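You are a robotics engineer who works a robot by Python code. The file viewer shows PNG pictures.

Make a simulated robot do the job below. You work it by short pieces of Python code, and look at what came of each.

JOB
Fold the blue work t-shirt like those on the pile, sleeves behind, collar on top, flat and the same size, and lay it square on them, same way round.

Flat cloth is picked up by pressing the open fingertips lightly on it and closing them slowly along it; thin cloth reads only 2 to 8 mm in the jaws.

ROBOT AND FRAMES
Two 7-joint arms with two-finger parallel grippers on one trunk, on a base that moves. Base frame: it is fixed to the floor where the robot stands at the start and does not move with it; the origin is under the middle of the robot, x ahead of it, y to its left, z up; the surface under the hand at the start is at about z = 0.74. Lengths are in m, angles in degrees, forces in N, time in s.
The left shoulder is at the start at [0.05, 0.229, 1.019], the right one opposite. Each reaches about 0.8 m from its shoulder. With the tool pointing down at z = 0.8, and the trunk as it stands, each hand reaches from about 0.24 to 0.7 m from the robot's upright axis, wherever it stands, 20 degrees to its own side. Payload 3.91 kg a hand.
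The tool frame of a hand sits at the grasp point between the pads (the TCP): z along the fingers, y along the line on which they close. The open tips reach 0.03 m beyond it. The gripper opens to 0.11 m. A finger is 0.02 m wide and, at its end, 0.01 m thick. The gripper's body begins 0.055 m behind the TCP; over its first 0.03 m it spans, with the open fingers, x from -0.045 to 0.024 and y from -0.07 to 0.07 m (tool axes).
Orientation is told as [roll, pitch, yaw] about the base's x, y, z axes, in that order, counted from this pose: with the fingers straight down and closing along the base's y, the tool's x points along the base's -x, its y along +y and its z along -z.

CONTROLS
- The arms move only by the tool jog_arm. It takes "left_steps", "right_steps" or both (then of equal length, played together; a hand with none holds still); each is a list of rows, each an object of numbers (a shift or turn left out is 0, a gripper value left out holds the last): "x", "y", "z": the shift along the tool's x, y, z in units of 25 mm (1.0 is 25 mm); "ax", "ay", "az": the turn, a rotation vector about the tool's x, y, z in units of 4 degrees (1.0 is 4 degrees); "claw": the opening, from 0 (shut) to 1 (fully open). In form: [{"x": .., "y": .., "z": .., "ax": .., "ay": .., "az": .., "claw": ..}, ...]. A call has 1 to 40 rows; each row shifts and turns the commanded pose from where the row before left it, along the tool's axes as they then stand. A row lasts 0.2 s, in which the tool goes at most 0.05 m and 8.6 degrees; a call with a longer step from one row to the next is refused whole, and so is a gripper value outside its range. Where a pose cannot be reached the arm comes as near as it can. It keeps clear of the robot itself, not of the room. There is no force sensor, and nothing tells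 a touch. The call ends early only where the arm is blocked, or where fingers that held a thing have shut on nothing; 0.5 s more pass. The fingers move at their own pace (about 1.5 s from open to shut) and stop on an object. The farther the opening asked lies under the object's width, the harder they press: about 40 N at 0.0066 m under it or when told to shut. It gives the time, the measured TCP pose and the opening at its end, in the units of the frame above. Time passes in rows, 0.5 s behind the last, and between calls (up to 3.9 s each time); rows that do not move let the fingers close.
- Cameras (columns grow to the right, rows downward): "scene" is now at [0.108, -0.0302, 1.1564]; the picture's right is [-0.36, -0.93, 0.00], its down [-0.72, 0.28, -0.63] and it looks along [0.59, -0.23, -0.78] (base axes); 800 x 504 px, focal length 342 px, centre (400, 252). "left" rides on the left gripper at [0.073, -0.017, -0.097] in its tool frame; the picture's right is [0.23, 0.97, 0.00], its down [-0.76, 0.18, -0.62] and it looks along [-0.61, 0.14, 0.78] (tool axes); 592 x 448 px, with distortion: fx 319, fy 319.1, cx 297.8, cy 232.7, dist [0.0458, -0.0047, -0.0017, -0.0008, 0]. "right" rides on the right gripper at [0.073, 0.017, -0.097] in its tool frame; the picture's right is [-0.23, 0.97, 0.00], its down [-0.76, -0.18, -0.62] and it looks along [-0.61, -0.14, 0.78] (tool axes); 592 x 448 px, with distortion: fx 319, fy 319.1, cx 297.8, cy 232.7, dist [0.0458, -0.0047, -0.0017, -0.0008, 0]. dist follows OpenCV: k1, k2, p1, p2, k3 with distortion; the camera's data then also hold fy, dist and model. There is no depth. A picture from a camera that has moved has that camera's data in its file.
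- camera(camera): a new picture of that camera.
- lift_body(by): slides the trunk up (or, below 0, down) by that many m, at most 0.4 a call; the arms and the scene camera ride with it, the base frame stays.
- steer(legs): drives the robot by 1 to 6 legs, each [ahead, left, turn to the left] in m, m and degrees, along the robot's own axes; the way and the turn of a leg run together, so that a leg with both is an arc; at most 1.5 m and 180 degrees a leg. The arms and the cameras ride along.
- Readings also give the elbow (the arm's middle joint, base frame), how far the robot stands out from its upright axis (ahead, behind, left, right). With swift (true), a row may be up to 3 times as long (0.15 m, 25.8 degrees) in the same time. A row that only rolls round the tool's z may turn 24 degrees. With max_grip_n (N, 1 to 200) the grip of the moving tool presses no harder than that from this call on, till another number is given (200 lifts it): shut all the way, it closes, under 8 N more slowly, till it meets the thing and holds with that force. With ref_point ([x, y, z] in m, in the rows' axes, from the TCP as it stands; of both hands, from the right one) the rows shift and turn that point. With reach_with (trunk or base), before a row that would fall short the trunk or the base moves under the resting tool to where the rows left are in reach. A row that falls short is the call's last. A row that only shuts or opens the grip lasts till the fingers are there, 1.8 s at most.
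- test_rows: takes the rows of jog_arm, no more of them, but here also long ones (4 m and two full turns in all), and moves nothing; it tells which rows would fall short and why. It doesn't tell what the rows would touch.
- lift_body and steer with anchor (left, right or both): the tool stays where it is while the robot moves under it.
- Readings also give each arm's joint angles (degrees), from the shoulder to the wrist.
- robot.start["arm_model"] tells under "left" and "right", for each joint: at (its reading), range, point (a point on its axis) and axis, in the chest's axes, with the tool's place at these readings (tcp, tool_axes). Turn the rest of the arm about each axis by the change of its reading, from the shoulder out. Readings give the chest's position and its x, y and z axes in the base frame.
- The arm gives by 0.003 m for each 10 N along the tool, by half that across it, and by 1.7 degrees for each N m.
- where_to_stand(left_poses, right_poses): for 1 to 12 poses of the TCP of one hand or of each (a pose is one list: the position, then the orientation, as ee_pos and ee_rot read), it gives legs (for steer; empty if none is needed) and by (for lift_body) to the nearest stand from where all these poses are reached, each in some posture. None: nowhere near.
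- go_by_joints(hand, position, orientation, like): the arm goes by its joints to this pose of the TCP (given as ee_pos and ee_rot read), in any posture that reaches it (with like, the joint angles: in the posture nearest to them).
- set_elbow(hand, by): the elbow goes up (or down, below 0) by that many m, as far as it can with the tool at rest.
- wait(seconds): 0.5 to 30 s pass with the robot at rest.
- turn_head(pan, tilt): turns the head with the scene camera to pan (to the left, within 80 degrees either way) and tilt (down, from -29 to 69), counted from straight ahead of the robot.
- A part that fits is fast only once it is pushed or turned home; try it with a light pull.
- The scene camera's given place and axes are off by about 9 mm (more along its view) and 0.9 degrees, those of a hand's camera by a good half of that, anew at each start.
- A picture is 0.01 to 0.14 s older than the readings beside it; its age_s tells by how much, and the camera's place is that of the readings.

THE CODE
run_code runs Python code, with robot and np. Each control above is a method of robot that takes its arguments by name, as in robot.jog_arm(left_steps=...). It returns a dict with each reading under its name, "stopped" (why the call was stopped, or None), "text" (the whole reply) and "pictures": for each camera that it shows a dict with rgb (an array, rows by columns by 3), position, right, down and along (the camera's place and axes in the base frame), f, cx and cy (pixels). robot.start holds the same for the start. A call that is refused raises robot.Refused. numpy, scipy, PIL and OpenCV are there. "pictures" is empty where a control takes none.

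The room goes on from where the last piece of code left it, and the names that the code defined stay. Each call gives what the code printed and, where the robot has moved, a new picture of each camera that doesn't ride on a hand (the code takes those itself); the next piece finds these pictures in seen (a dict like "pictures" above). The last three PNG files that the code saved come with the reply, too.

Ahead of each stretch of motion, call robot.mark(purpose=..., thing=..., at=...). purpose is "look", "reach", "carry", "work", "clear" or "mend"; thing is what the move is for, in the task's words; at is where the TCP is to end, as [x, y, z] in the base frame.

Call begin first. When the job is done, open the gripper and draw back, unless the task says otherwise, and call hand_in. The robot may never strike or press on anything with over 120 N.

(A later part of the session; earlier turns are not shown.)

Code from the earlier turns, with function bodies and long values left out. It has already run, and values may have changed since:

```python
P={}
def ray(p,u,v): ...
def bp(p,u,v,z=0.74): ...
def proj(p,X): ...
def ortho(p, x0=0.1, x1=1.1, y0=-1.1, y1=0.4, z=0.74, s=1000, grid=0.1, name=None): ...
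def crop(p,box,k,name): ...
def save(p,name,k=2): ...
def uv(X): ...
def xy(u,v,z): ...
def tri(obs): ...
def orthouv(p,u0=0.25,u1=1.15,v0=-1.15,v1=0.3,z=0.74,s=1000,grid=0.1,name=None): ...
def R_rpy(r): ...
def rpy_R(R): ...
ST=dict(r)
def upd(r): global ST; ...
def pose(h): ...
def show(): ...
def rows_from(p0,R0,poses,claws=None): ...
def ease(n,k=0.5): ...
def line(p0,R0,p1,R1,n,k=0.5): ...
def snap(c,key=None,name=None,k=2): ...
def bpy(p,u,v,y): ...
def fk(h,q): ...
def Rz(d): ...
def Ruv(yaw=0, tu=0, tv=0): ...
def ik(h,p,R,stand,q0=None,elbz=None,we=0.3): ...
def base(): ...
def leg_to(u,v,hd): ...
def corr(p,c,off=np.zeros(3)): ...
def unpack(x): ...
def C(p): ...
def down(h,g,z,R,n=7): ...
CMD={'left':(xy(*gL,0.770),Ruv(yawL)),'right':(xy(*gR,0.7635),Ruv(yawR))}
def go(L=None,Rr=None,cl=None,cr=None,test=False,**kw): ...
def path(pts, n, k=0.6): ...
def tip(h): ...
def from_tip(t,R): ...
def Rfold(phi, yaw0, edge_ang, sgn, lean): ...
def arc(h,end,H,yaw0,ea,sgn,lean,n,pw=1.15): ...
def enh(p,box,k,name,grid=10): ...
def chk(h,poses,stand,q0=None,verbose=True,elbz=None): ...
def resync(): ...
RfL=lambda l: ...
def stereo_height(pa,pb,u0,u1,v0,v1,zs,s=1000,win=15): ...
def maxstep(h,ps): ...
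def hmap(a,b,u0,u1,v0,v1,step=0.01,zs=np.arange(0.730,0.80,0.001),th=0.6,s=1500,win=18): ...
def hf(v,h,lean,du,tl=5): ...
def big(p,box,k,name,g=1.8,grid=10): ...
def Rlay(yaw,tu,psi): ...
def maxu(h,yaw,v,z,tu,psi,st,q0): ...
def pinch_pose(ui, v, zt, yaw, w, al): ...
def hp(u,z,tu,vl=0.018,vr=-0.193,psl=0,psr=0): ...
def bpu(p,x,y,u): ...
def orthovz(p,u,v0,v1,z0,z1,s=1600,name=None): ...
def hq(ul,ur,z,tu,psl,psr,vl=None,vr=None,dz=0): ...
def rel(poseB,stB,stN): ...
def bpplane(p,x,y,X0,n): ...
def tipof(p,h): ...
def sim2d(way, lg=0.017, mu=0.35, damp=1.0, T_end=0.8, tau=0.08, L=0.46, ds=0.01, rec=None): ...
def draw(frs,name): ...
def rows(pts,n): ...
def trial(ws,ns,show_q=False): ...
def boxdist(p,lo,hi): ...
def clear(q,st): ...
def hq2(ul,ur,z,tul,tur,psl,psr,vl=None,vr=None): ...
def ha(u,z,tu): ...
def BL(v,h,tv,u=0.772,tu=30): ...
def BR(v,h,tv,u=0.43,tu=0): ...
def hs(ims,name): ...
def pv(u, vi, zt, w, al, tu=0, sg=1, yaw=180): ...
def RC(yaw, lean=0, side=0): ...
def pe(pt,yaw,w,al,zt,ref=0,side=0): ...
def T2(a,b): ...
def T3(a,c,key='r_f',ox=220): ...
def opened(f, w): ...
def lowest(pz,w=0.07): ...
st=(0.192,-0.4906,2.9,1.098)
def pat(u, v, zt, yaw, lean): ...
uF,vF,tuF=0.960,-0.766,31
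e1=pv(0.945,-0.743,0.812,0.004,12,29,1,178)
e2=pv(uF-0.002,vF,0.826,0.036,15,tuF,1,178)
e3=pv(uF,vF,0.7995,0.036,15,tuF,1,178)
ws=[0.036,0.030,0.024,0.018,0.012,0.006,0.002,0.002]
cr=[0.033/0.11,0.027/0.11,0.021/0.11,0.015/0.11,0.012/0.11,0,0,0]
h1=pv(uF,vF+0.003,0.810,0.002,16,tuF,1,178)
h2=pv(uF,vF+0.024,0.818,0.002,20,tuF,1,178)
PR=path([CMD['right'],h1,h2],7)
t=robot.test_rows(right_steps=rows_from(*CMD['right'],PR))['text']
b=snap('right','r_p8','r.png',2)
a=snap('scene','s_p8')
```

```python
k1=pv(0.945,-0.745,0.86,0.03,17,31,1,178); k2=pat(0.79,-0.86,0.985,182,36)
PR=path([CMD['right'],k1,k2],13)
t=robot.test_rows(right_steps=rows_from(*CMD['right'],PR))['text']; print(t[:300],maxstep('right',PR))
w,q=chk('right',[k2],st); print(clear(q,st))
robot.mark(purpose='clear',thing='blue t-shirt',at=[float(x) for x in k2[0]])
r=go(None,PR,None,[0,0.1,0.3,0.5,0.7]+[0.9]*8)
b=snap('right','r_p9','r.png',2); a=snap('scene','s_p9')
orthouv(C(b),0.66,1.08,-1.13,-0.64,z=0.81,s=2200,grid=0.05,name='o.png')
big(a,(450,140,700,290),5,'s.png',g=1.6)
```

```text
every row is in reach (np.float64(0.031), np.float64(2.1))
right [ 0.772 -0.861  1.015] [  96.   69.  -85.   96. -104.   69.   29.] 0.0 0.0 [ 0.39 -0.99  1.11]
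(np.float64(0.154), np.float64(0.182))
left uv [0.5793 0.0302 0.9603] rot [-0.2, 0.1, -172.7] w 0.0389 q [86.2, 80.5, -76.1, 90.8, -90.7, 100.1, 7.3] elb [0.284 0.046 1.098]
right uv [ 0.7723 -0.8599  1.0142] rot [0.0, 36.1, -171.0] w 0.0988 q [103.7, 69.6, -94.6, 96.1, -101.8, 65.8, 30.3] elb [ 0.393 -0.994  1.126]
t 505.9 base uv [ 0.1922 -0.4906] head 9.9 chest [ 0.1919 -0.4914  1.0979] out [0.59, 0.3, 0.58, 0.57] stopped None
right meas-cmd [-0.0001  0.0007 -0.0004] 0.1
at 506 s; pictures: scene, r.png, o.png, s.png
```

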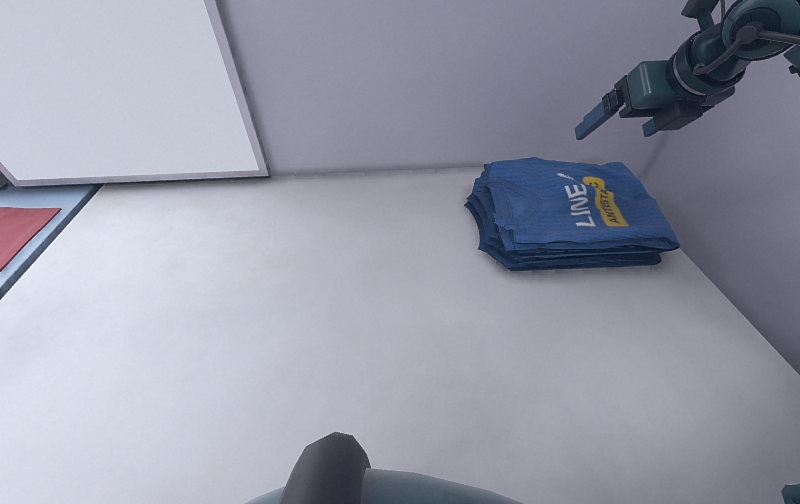

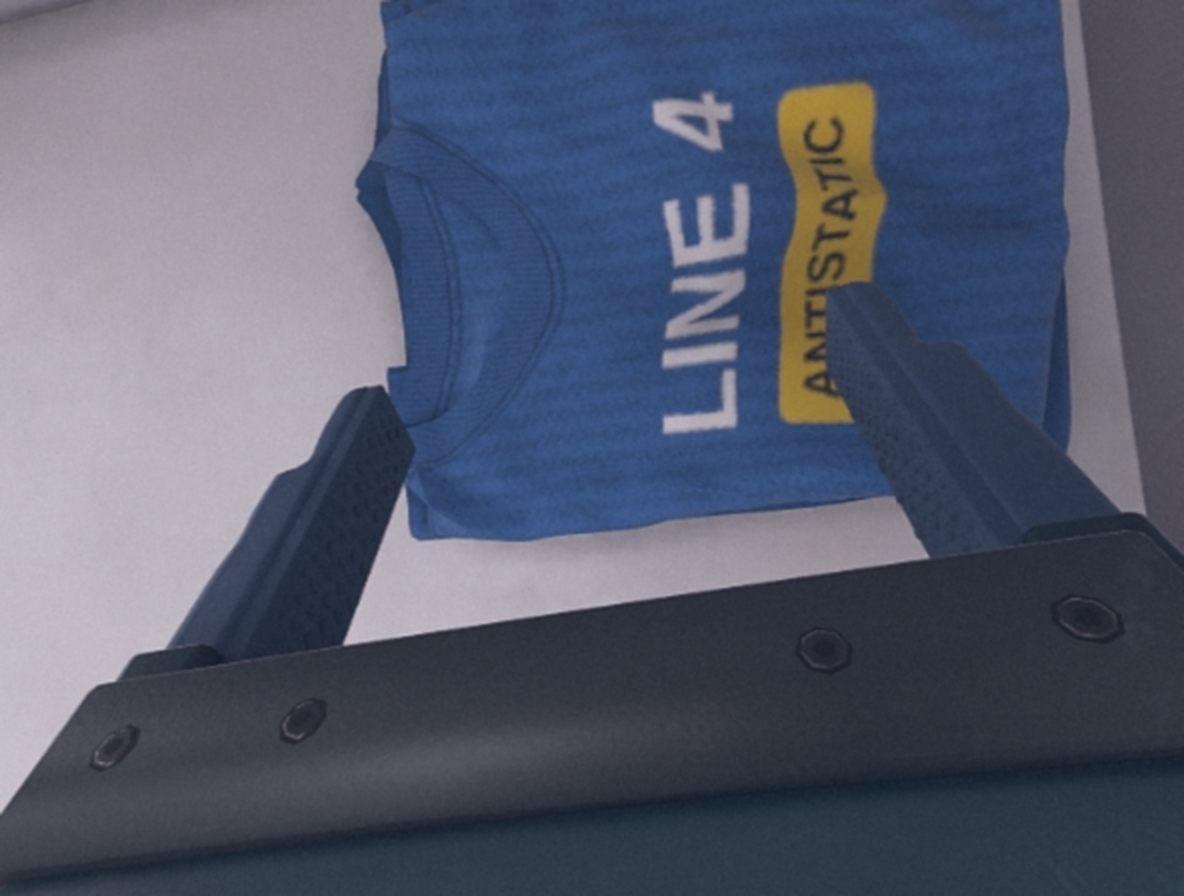

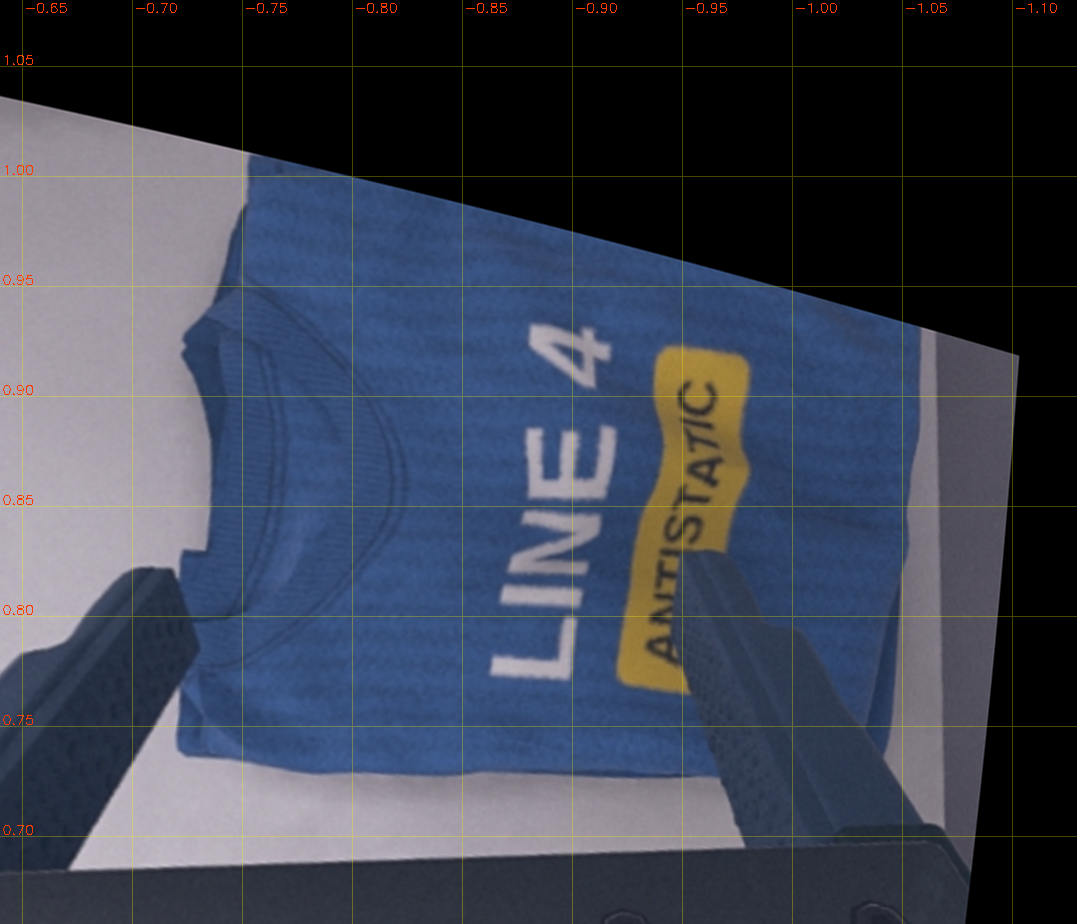

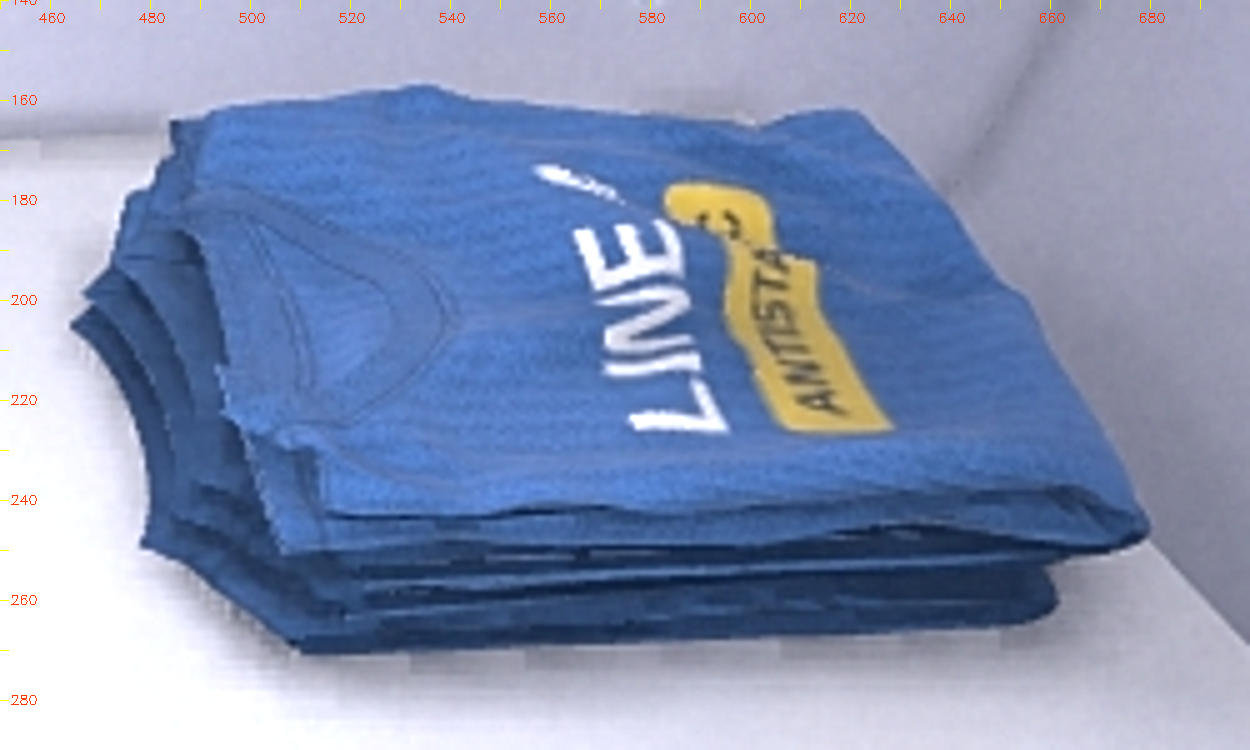

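```python
hmap(P['s_p9'],P['r_p9'],0.72,1.0,-1.08,-0.71,step=0.02,zs=np.arange(0.785,0.86,0.001),th=0.5)
k3=pat(0.60,-0.66,0.97,185,18)
PR=line(*CMD['right'],*k3,12)
t=robot.test_rows(right_steps=rows_from(*CMD['right'],PR))['text']; print(t[:300],maxstep('right',PR))
q=ST['right_joint angles']
for p_ in PR[2::3]:
    w,q=chk('right',[p_],st,q0=q,elbz=1.12); print(clear(q,st))
```

```text
-0.73 -0.75 -0.77 -0.79 -0.81 -0.83 -0.85 -0.87 -0.89 -0.91 -0.93 -0.95 -0.97 -0.99 -1.01 -1.03 -1.05 -1.07
0.98    60    60     .    70     .     .     .    82     .    76    55     .     .    52     .     .     .     .
0.96     .     .     .     .     .     .    68    50     .    53    79    76    74    53    53     .     .     .
0.94     .     .    76     .    62    97    85     .    93    94     .     .   109     .     .     .     .     .
0.92     .     .     .    58    75     .    81    95    94     .     .    86    85     .     .     .     .     .
0.90     .     .     .     .   115     .   116     .    95    95    85     .    88     .     .     .    91     .
0.88     .     .     .     .     .     .     .    93    73    76     .     .     .     .     .     .    89     .
0.86     .     .    69     .     .     .    75    90    96    99    96     .     .     .     .    66    87     .
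0.84     .     .     .     .     .     .     .    83    84    89    89     .    84     .     .     .    86     .
0.82     .    74    71     .    92     .     .     .    76     .    80     .     .     .     .    54    90     .
0.80     .     .     .    70    65    64    64    75    77     .    83     .     .     .     .     .    80     .
0.78     .     .     .    55    86    96     .    77    77    79    76     .     .     .     .     .    76     .
0.76     .     .    80    98    96     .     .    77    76   107    77     .     .     .     .     .    69     .
0.74     .   103   120     .     .   120     .     .     .     .    53    75     .     .     .     .    61    55
every row is in reach (np.float64(0.0288), np.float64(1.9))
right [ 0.736 -0.821  1.012] [ 101.   70.  -90.  105. -103.   73.   37.] 0.0 0.0 [ 0.39 -0.99  1.12]
(np.float64(0.156), np.float64(0.183))
right [ 0.682 -0.761  1.008] [ 100.   68.  -86.  117. -101.   82.   49.] 0.0 0.0 [ 0.4  -0.99  1.12]
(np.float64(0.157), np.float64(0.189))
right [ 0.627 -0.7    1.004] [ 97.  62. -81. 126. -97.  91.  62.] 0.0 0.0 [ 0.43 -0.97  1.12]
(np.float64(0.16), np.float64(0.204))
right [ 0.591 -0.661  1.001] [ 96.  55. -78. 130. -94.  95.  71.] 0.0 0.0 [ 0.46 -0.95  1.12]
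(np.float64(0.164), np.float64(0.219))
at 506 s; pictures: scene
```

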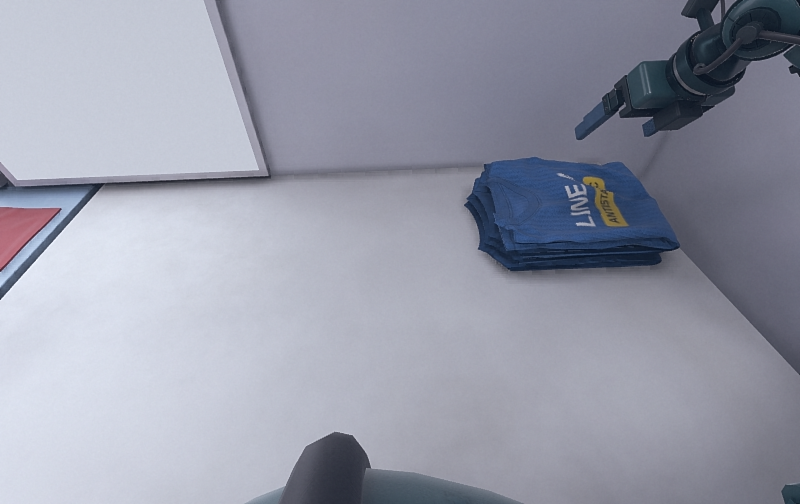

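```python
k3=pat(0.62,-0.76,0.99,184,22)
PR=line(*CMD['right'],*k3,10)
t=robot.test_rows(right_steps=rows_from(*CMD['right'],PR))['text']; print(t[:200],maxstep('right',PR))
w,q=chk('right',[k3],st,elbz=1.12); print(clear(q,st))
if 'every row is in reach' in t and min(clear(q,st))>0.10:
    robot.mark(purpose='clear',thing='pile of t-shirts',at=[float(x) for x in k3[0]])
    r=go(None,PR,None,1.0)
    a=snap('scene','s_end'); b=snap('right','r_end','r.png',2)
    big(a,(450,140,700,290),5,'s.png',g=1.6)
    for nm,px in [('bottom neck',(463,205)),('bottom shoulder',(510,271)),('bottom fold',(661,260))]:
        print(nm,px)
```

```text
every row is in reach (np.float64(0.0244), np.float64(1.8))
right [ 0.609 -0.761  1.021] [104.  74. -84. 128. -92.  90.  52.] 0.0 0.0 [ 0.37 -1.    1.13]
(np.float64(0.155), np.float64(0.173))
left uv [0.5794 0.0302 0.9603] rot [-0.2, 0.1, -172.7] w 0.0389 q [86.1, 80.5, -76.2, 90.8, -90.7, 100.0, 7.3] elb [0.284 0.046 1.099]
right uv [ 0.6088 -0.7601  1.0215] rot [-0.3, 22.0, -168.9] w 0.1099 q [110.4, 74.3, -91.0, 127.8, -91.5, 87.7, 52.5] elb [ 0.366 -1.005  1.134]
t 508.9 base uv [ 0.1922 -0.4906] head 9.9 chest [ 0.1919 -0.4915  1.0985] out [0.52, 0.3, 0.58, 0.58] stopped None
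right meas-cmd [0.     0.0007 0.0003] 0.3
bottom neck (463, 205)
bottom shoulder (510, 271)
bottom fold (661, 260)
at 509 s; pictures: scene, r.png, s.png
```

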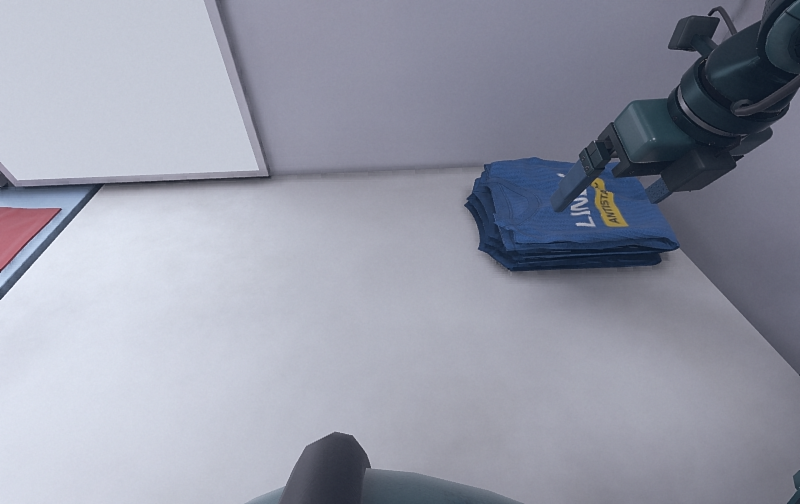

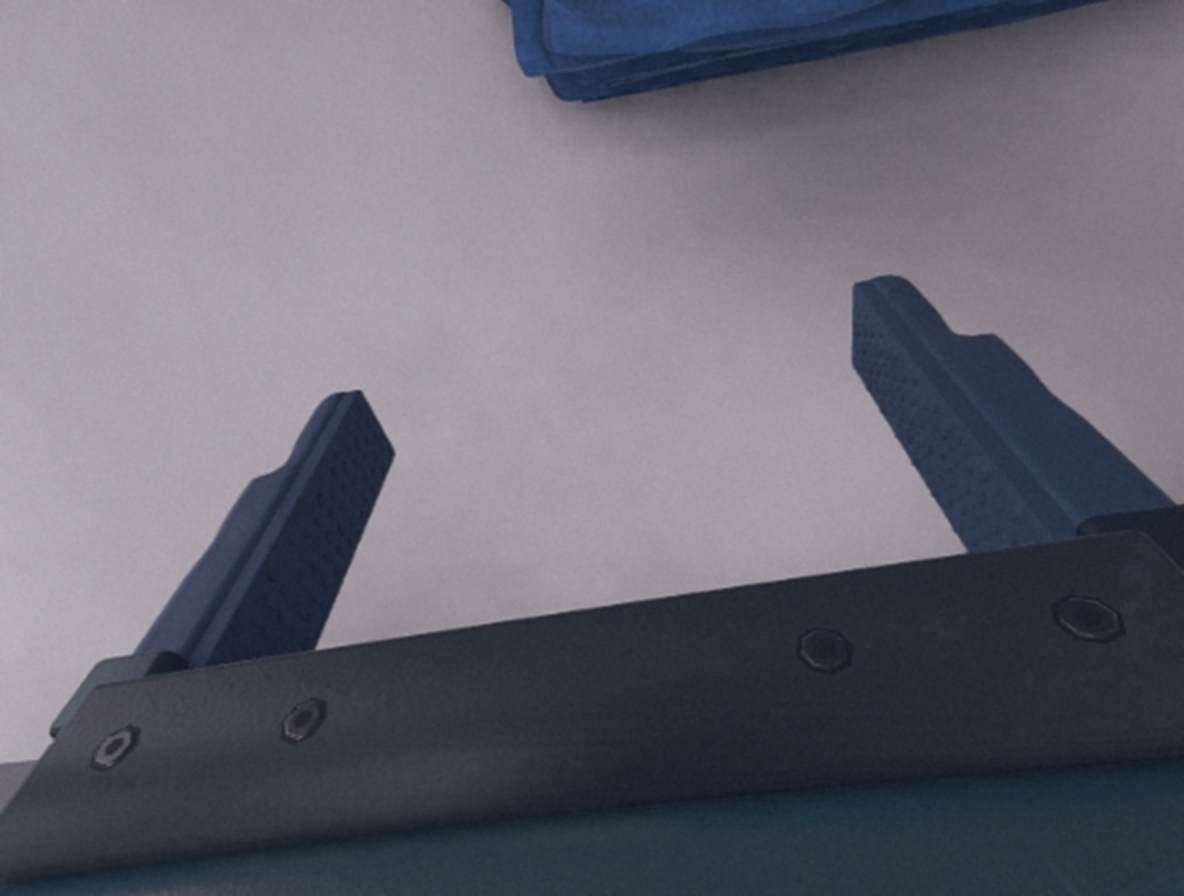

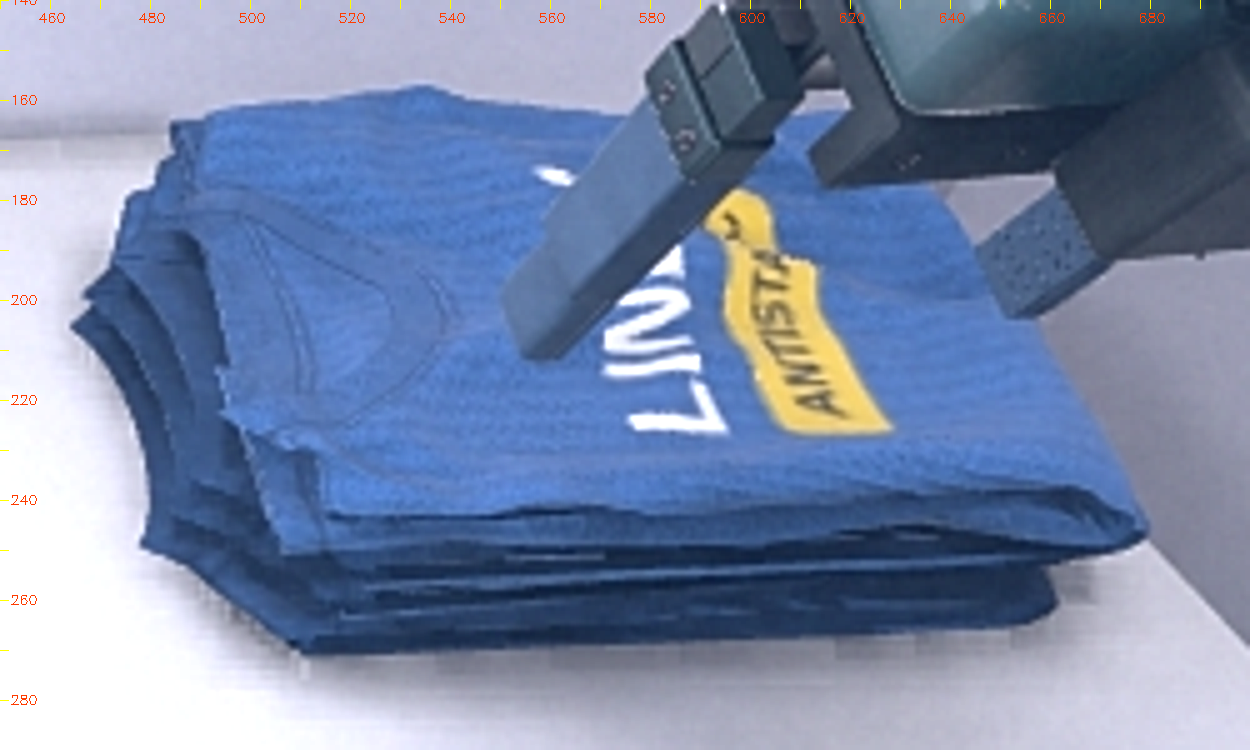

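Request:
hand_in()

```text
Handed in.
```

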